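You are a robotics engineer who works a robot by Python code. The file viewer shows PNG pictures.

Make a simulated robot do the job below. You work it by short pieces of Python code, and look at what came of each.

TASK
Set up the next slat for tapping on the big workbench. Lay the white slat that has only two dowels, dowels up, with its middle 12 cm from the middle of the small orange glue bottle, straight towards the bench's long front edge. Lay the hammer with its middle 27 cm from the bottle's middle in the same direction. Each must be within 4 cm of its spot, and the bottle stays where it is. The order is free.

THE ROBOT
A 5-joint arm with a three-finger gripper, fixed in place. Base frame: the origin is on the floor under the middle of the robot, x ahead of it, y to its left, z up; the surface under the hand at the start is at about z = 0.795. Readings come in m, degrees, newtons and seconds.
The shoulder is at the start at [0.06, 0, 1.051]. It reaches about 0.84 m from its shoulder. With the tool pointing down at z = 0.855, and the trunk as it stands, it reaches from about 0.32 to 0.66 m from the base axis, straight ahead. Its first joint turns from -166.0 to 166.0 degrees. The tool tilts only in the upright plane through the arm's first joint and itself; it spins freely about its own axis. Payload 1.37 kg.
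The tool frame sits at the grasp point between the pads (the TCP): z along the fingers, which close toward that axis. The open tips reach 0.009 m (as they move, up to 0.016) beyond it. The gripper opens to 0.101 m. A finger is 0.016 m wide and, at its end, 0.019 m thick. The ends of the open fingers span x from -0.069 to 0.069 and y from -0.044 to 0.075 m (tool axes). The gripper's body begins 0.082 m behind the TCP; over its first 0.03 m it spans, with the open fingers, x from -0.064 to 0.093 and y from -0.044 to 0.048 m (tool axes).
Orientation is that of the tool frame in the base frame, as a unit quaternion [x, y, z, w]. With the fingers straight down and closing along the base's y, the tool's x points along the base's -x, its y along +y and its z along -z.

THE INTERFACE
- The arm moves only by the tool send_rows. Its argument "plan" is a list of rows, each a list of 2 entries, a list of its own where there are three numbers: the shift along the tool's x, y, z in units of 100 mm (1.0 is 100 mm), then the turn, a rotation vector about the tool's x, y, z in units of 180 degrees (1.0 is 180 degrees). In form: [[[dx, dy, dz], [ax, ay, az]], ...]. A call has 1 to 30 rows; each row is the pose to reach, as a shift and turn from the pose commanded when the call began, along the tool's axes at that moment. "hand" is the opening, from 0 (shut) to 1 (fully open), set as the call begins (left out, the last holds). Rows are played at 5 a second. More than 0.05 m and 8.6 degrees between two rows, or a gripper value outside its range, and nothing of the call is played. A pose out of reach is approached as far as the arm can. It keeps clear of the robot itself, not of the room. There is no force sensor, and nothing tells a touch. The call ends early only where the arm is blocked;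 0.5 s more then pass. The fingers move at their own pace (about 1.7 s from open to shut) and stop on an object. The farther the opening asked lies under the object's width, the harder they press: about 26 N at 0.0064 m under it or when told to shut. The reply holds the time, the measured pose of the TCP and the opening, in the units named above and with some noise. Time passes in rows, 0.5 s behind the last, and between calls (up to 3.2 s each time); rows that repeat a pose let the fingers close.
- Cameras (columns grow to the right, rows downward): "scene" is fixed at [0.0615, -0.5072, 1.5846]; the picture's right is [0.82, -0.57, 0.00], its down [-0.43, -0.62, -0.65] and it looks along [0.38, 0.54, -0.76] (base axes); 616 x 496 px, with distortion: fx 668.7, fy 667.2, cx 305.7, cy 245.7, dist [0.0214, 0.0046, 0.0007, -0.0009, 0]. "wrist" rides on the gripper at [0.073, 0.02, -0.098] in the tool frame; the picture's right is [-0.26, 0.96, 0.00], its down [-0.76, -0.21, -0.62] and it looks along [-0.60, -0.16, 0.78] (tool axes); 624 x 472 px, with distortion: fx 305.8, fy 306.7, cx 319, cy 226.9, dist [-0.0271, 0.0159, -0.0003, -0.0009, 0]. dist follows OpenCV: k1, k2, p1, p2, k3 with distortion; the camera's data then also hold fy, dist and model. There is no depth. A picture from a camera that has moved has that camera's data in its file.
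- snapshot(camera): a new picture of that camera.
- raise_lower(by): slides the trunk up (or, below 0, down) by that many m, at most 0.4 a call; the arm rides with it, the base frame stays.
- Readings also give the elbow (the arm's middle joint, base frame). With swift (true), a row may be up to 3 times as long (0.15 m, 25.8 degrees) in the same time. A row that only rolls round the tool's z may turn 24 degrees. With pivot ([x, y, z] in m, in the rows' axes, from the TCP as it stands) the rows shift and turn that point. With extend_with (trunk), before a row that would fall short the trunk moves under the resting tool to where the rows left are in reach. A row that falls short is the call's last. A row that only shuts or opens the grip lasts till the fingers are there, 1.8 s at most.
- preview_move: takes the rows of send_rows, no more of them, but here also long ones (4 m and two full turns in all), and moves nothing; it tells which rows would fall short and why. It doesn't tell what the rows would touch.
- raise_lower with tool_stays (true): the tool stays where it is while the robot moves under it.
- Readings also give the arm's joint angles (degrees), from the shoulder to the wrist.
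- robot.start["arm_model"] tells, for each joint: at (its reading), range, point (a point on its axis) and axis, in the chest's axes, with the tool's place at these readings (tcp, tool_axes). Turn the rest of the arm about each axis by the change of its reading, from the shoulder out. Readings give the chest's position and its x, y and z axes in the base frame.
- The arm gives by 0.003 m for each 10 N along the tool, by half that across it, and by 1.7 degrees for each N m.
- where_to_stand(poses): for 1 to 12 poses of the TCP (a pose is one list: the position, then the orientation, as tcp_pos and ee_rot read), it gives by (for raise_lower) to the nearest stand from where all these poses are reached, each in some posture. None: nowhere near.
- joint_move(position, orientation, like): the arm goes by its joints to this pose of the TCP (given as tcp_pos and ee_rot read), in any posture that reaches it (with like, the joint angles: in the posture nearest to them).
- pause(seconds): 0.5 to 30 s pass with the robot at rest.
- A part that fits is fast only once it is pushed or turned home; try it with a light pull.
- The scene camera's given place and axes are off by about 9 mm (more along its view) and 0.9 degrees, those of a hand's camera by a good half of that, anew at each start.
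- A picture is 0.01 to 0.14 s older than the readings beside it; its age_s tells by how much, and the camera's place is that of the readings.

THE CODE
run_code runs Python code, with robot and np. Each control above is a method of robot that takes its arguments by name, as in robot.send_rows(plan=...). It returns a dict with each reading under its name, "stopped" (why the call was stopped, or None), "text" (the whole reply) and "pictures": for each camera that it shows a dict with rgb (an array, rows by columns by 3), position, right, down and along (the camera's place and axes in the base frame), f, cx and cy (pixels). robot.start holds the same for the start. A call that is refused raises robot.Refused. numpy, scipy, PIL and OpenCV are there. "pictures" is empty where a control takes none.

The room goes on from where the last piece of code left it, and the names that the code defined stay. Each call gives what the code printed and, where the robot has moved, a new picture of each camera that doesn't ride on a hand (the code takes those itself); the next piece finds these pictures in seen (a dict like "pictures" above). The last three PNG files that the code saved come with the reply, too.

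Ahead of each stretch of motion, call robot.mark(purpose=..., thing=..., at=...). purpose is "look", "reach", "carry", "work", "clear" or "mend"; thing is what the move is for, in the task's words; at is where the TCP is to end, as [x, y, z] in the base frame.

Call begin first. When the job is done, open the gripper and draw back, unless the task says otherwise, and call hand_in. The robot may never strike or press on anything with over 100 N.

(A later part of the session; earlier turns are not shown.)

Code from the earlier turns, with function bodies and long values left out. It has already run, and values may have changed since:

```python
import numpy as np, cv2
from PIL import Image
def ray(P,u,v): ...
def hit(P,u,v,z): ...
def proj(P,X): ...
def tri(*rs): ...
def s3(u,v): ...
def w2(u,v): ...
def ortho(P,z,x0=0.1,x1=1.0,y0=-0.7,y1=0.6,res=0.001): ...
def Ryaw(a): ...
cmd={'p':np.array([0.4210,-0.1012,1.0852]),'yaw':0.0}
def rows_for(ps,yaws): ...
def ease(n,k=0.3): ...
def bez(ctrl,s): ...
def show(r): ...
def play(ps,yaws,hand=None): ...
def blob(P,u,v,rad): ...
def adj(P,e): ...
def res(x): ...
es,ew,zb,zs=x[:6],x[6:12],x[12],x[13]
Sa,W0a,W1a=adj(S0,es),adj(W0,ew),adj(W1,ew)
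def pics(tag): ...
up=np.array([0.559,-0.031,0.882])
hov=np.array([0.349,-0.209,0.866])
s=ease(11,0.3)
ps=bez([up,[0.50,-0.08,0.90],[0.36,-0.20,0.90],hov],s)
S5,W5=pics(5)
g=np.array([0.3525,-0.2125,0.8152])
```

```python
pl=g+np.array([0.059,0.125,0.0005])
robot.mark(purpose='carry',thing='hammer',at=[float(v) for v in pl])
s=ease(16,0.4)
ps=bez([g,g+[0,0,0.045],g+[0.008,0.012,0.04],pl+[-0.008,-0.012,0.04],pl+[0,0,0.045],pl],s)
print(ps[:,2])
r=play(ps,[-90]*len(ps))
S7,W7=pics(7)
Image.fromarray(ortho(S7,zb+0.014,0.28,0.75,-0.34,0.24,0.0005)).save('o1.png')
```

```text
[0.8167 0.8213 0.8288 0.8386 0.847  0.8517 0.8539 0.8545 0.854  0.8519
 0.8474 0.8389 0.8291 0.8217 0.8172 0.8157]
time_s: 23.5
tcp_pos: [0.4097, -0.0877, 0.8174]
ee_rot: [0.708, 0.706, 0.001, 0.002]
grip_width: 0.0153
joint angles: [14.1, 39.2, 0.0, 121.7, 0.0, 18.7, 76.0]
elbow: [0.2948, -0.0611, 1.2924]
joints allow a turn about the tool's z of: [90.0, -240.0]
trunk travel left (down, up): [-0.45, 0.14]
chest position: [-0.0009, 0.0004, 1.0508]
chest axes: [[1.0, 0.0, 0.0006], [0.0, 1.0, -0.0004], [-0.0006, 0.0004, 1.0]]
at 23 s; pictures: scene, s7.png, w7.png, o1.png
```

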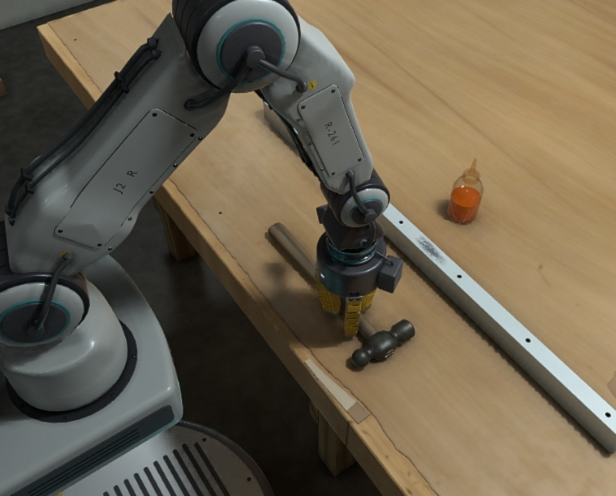

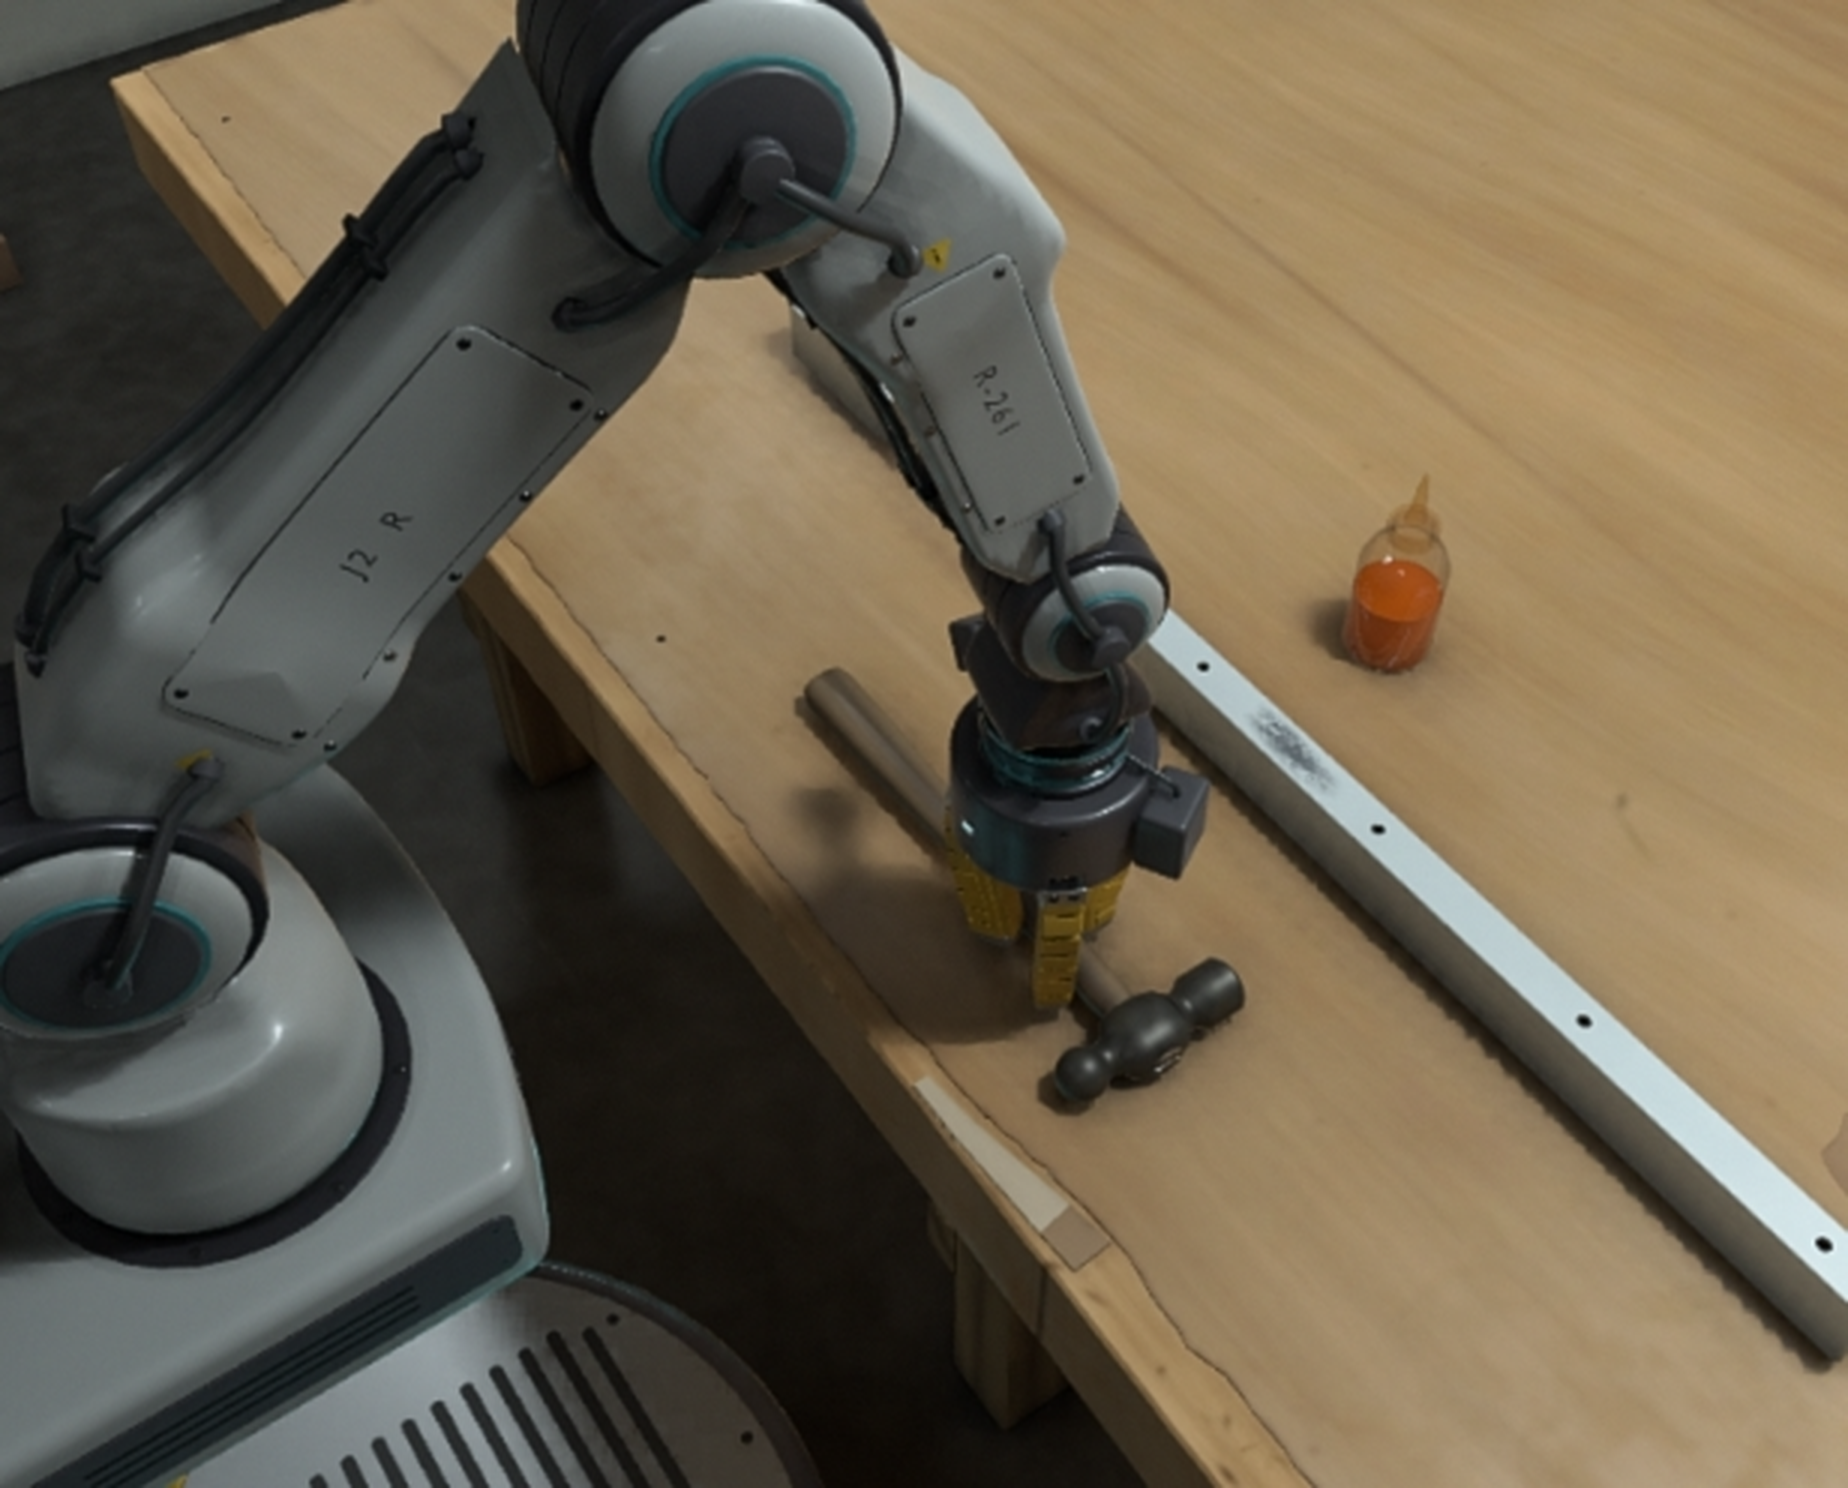

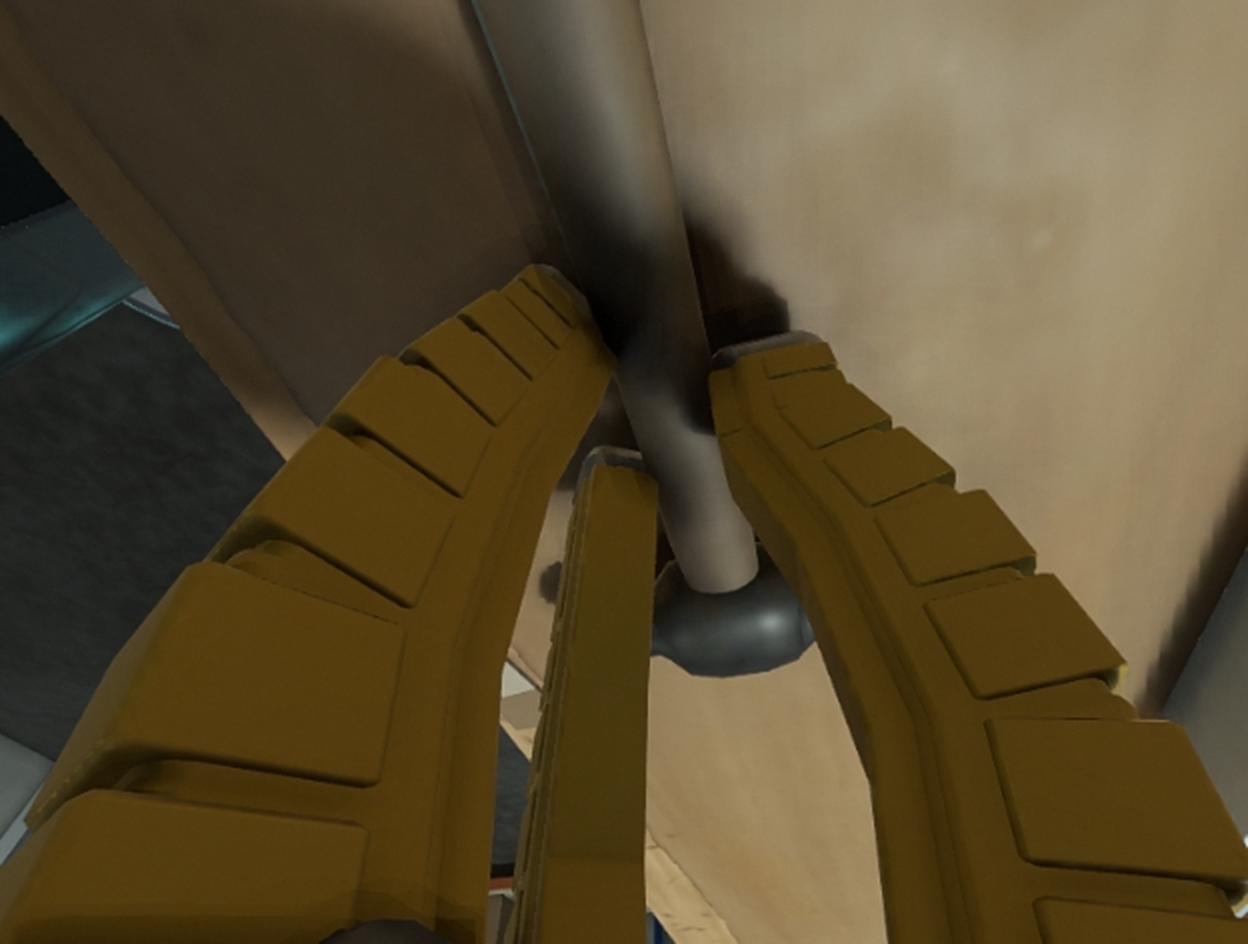

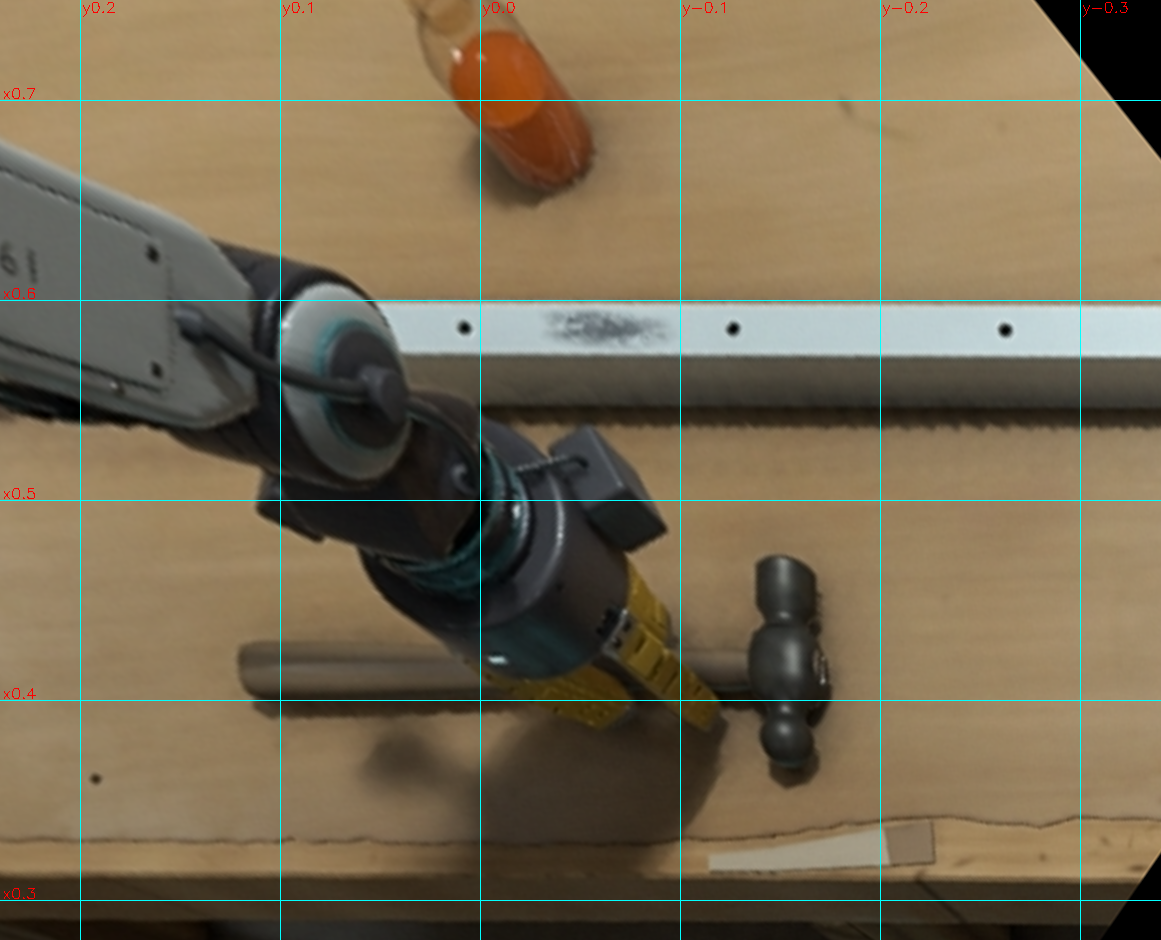

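```python
end=np.array([0.41,-0.092,0.99])
robot.mark(purpose='clear',thing='hammer',at=[float(v) for v in end])
r=play([pl],[-90],hand=0.56)
r=play(bez([pl,pl+[0,0,0.09],end],ease(7,0.35)),[-90]*7)
S8,W8=pics(8)
Image.fromarray(ortho(S8,zb+0.014,0.28,0.75,-0.45,0.45,0.0006)).save('o1.png')
for a in [(1203,666),(1378,829),(1583,1020),(1823,1243)]:
    print(hit(S8,*blob(S8,*s3(*a),4),zs))
```

```text
time_s: 25.0
tcp_pos: [0.4101, -0.0872, 0.816]
ee_rot: [0.708, 0.706, -0.001, -0.001]
grip_width: 0.0555
joint angles: [14.2, 39.9, 0.0, 121.1, 0.0, 19.0, 75.9]
elbow: [0.2977, -0.0562, 1.2894]
joints allow a turn about the tool's z of: [90.0, -240.0]
trunk travel left (down, up): [-0.45, 0.14]
chest position: [-0.0003, 0.0003, 1.0507]
chest axes: [[1.0, 0.0, 0.0], [0.0, 1.0, -0.0004], [0.0, 0.0004, 1.0]]
time_s: 27.0
tcp_pos: [0.4096, -0.0935, 0.9909]
ee_rot: [0.708, 0.706, -0.001, -0.001]
grip_width: 0.0555
joint angles: [15.2, 17.4, 0.0, 111.2, 0.0, 51.5, 75.0]
elbow: [0.1895, -0.0377, 1.3627]
joints allow a turn about the tool's z of: [90.0, -240.0]
trunk travel left (down, up): [-0.45, 0.14]
chest position: [-0.0005, 0.0004, 1.0507]
chest axes: [[1.0, 0.0, 0.0002], [0.0, 1.0, -0.0005], [-0.0002, 0.0005, 1.0]]
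[ 0.5675 -0.0104  0.839 ]
[ 0.5671 -0.1399  0.839 ]
[ 0.5665 -0.2712  0.839 ]
[ 0.5658 -0.4005  0.839 ]
at 27 s; pictures: scene, s8.png, w8.png, o1.png
```

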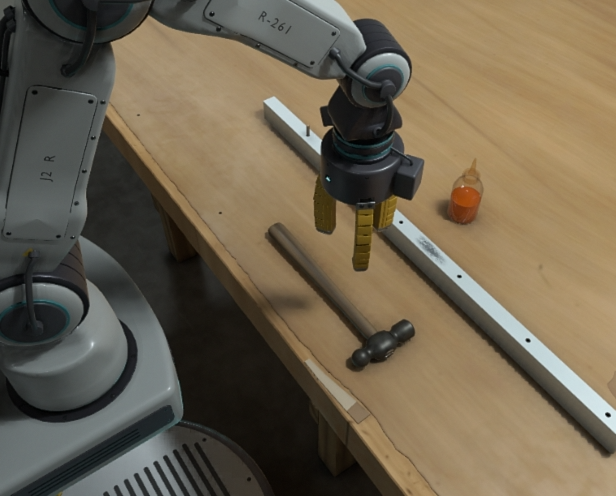

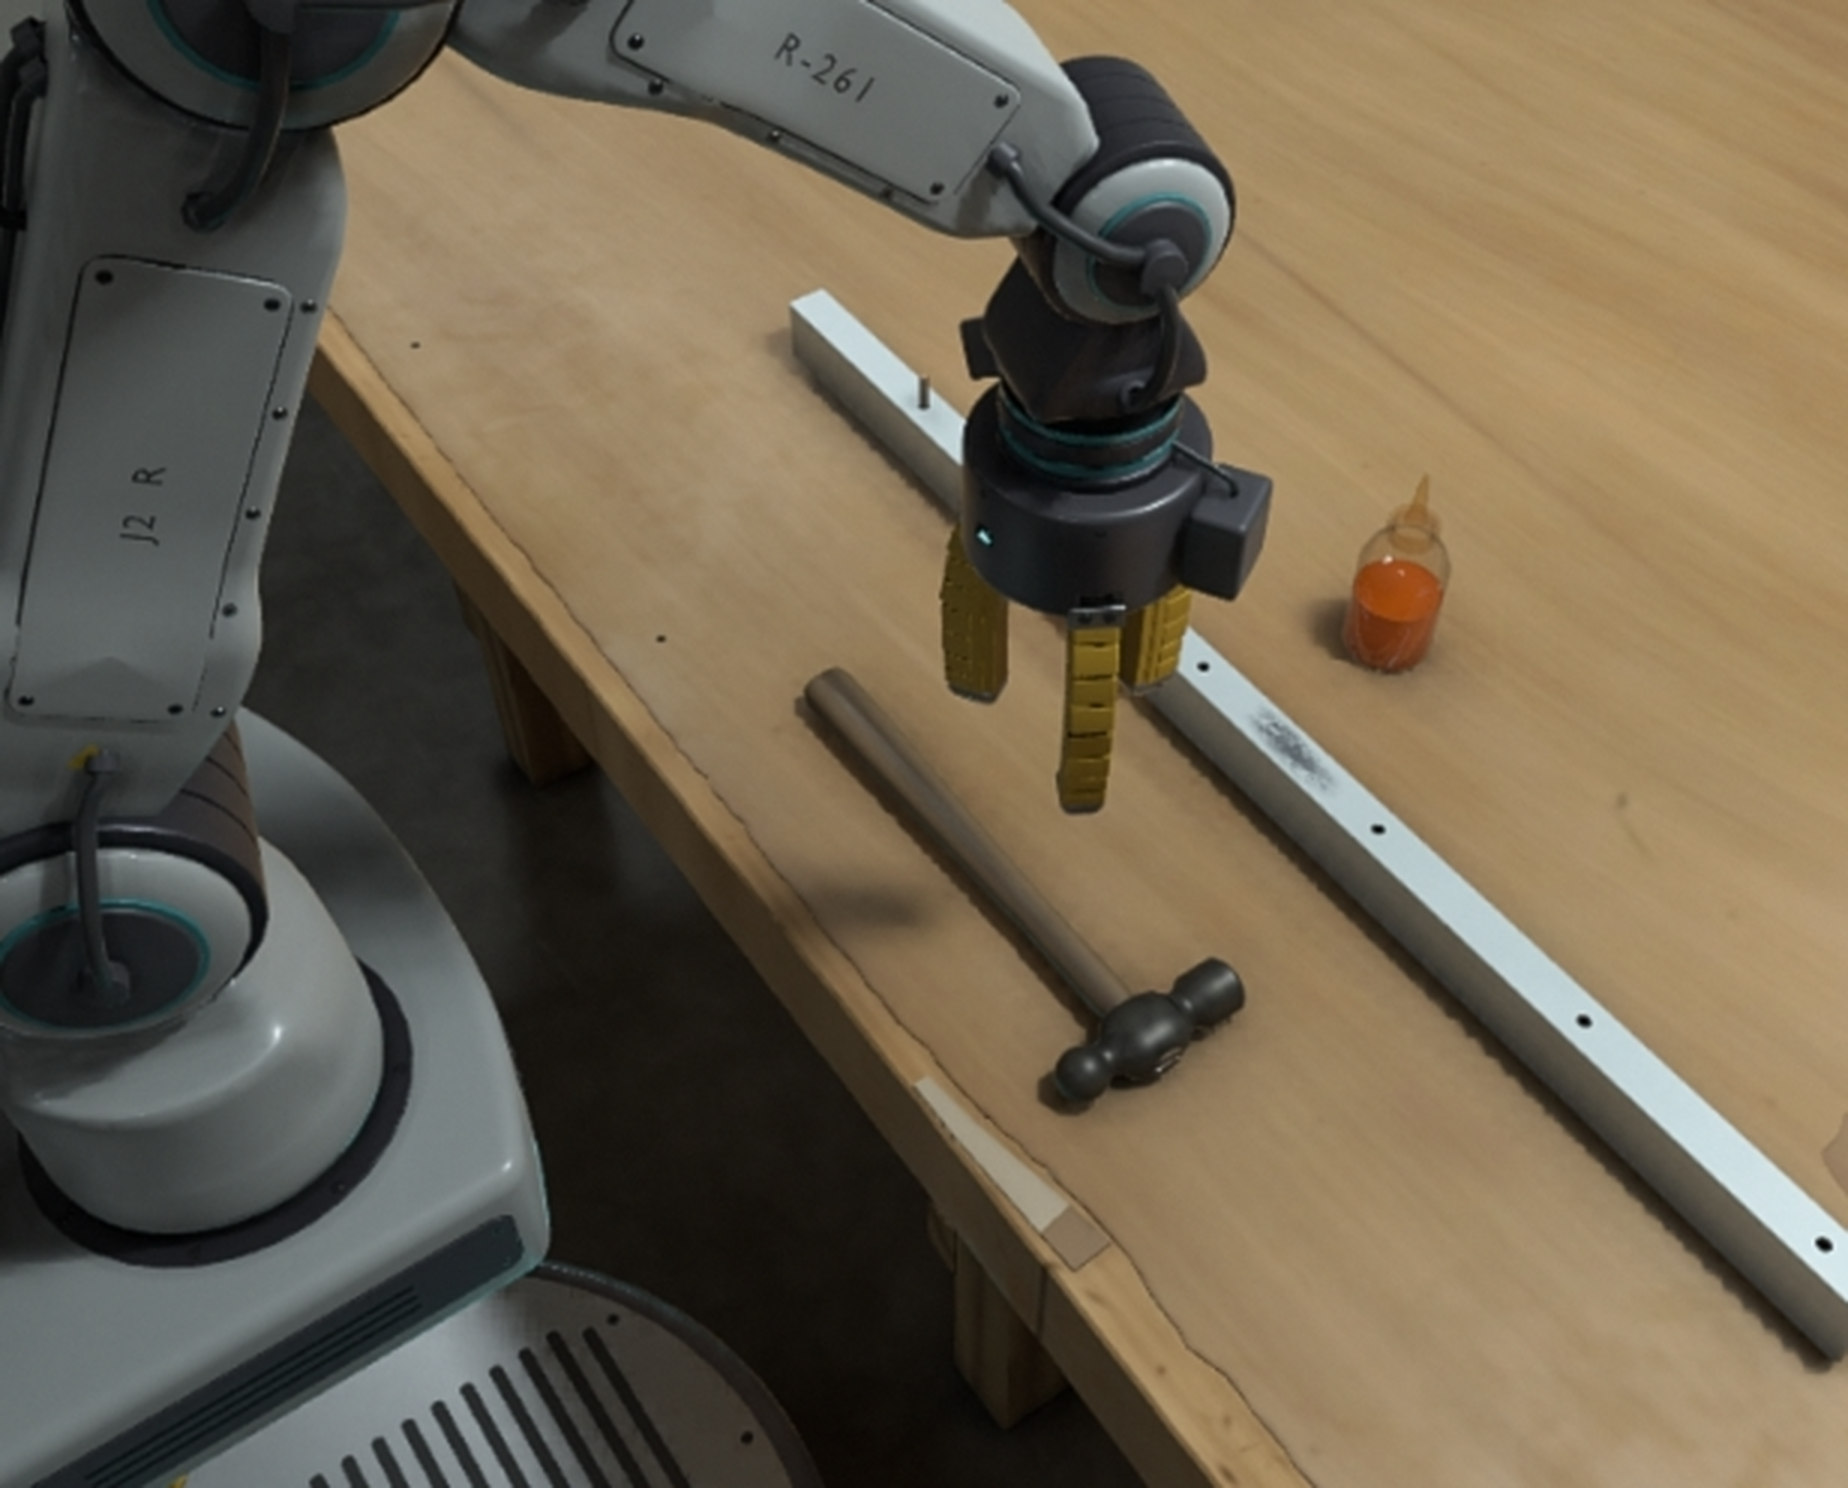

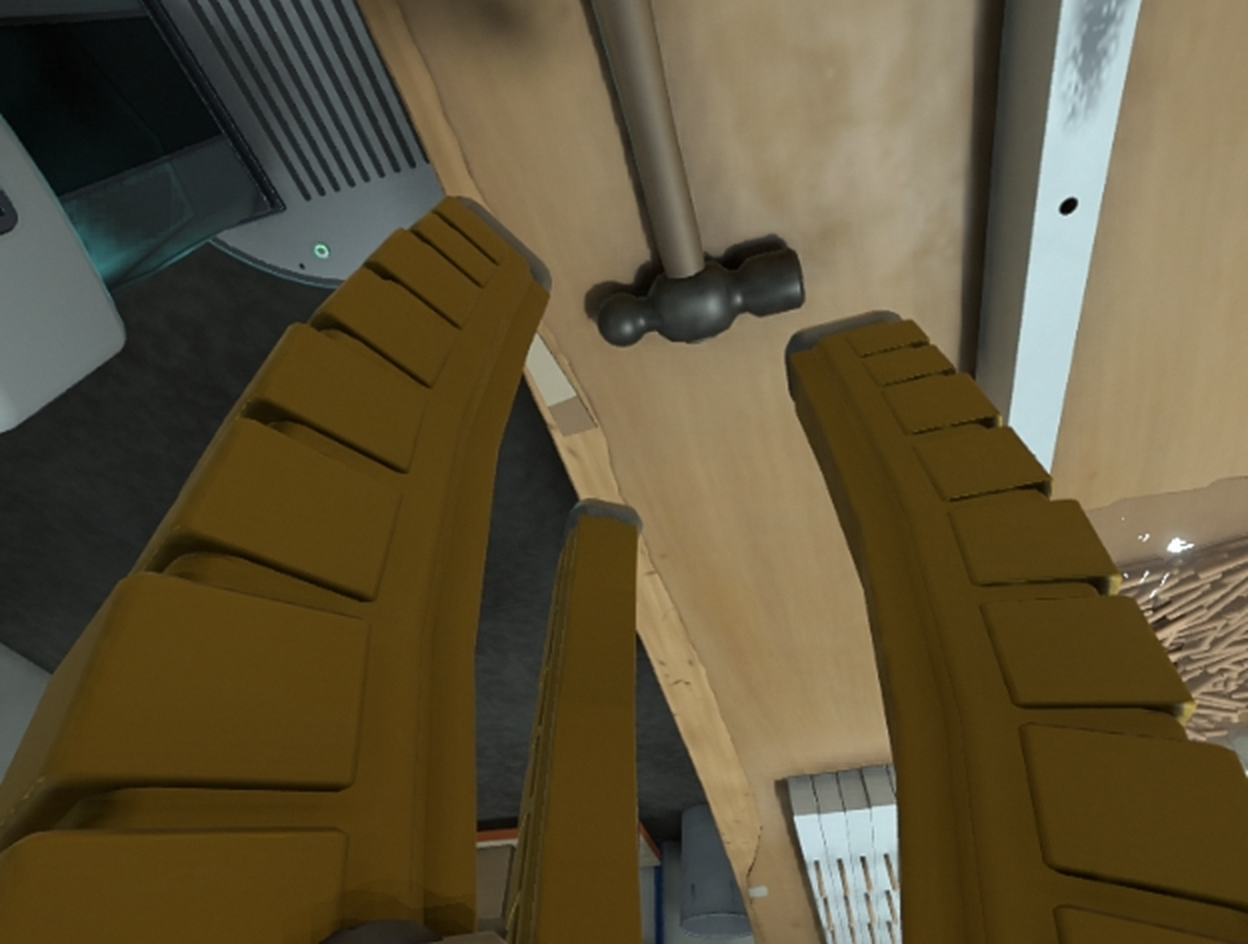

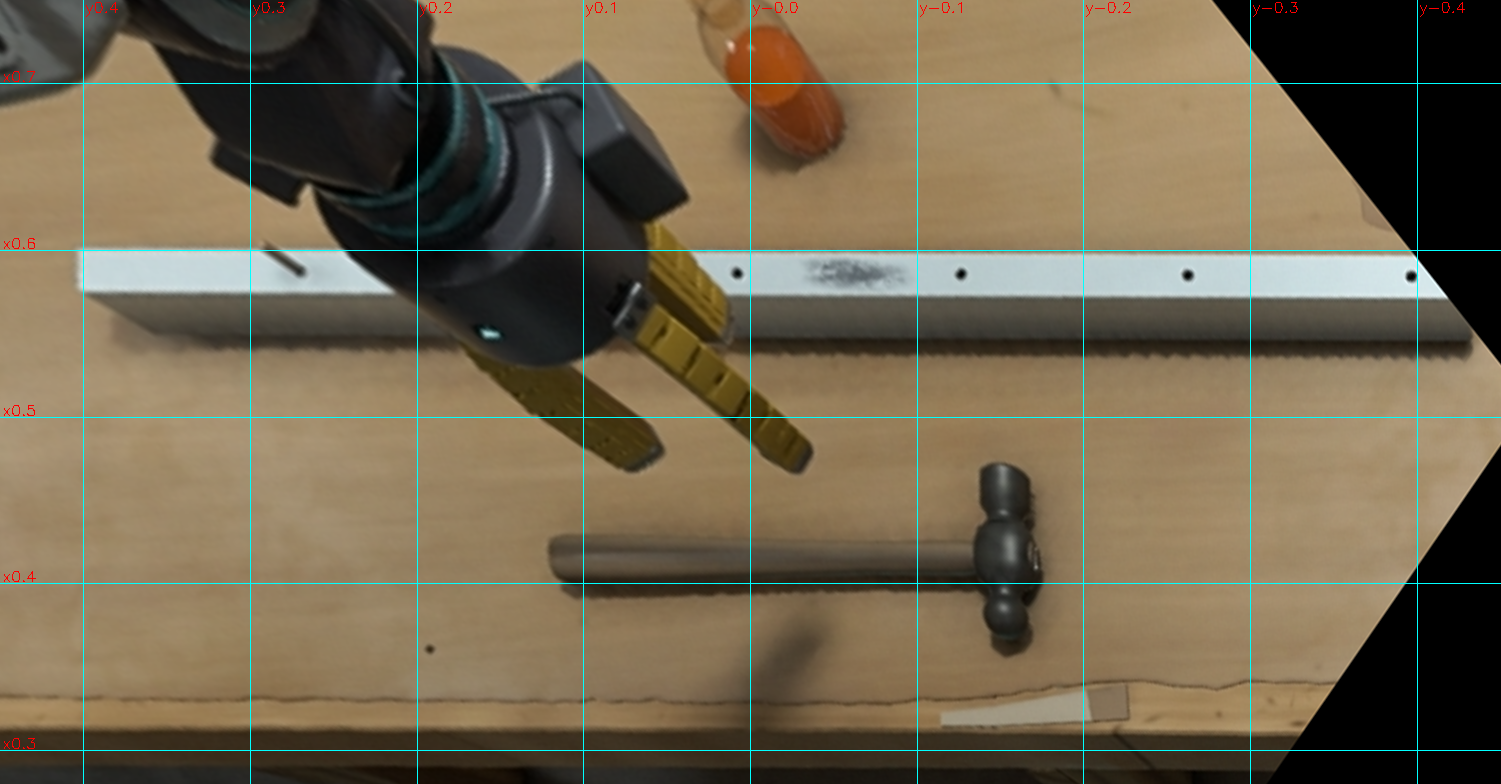

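Request:
hand_in()

```text
Handed in.
```

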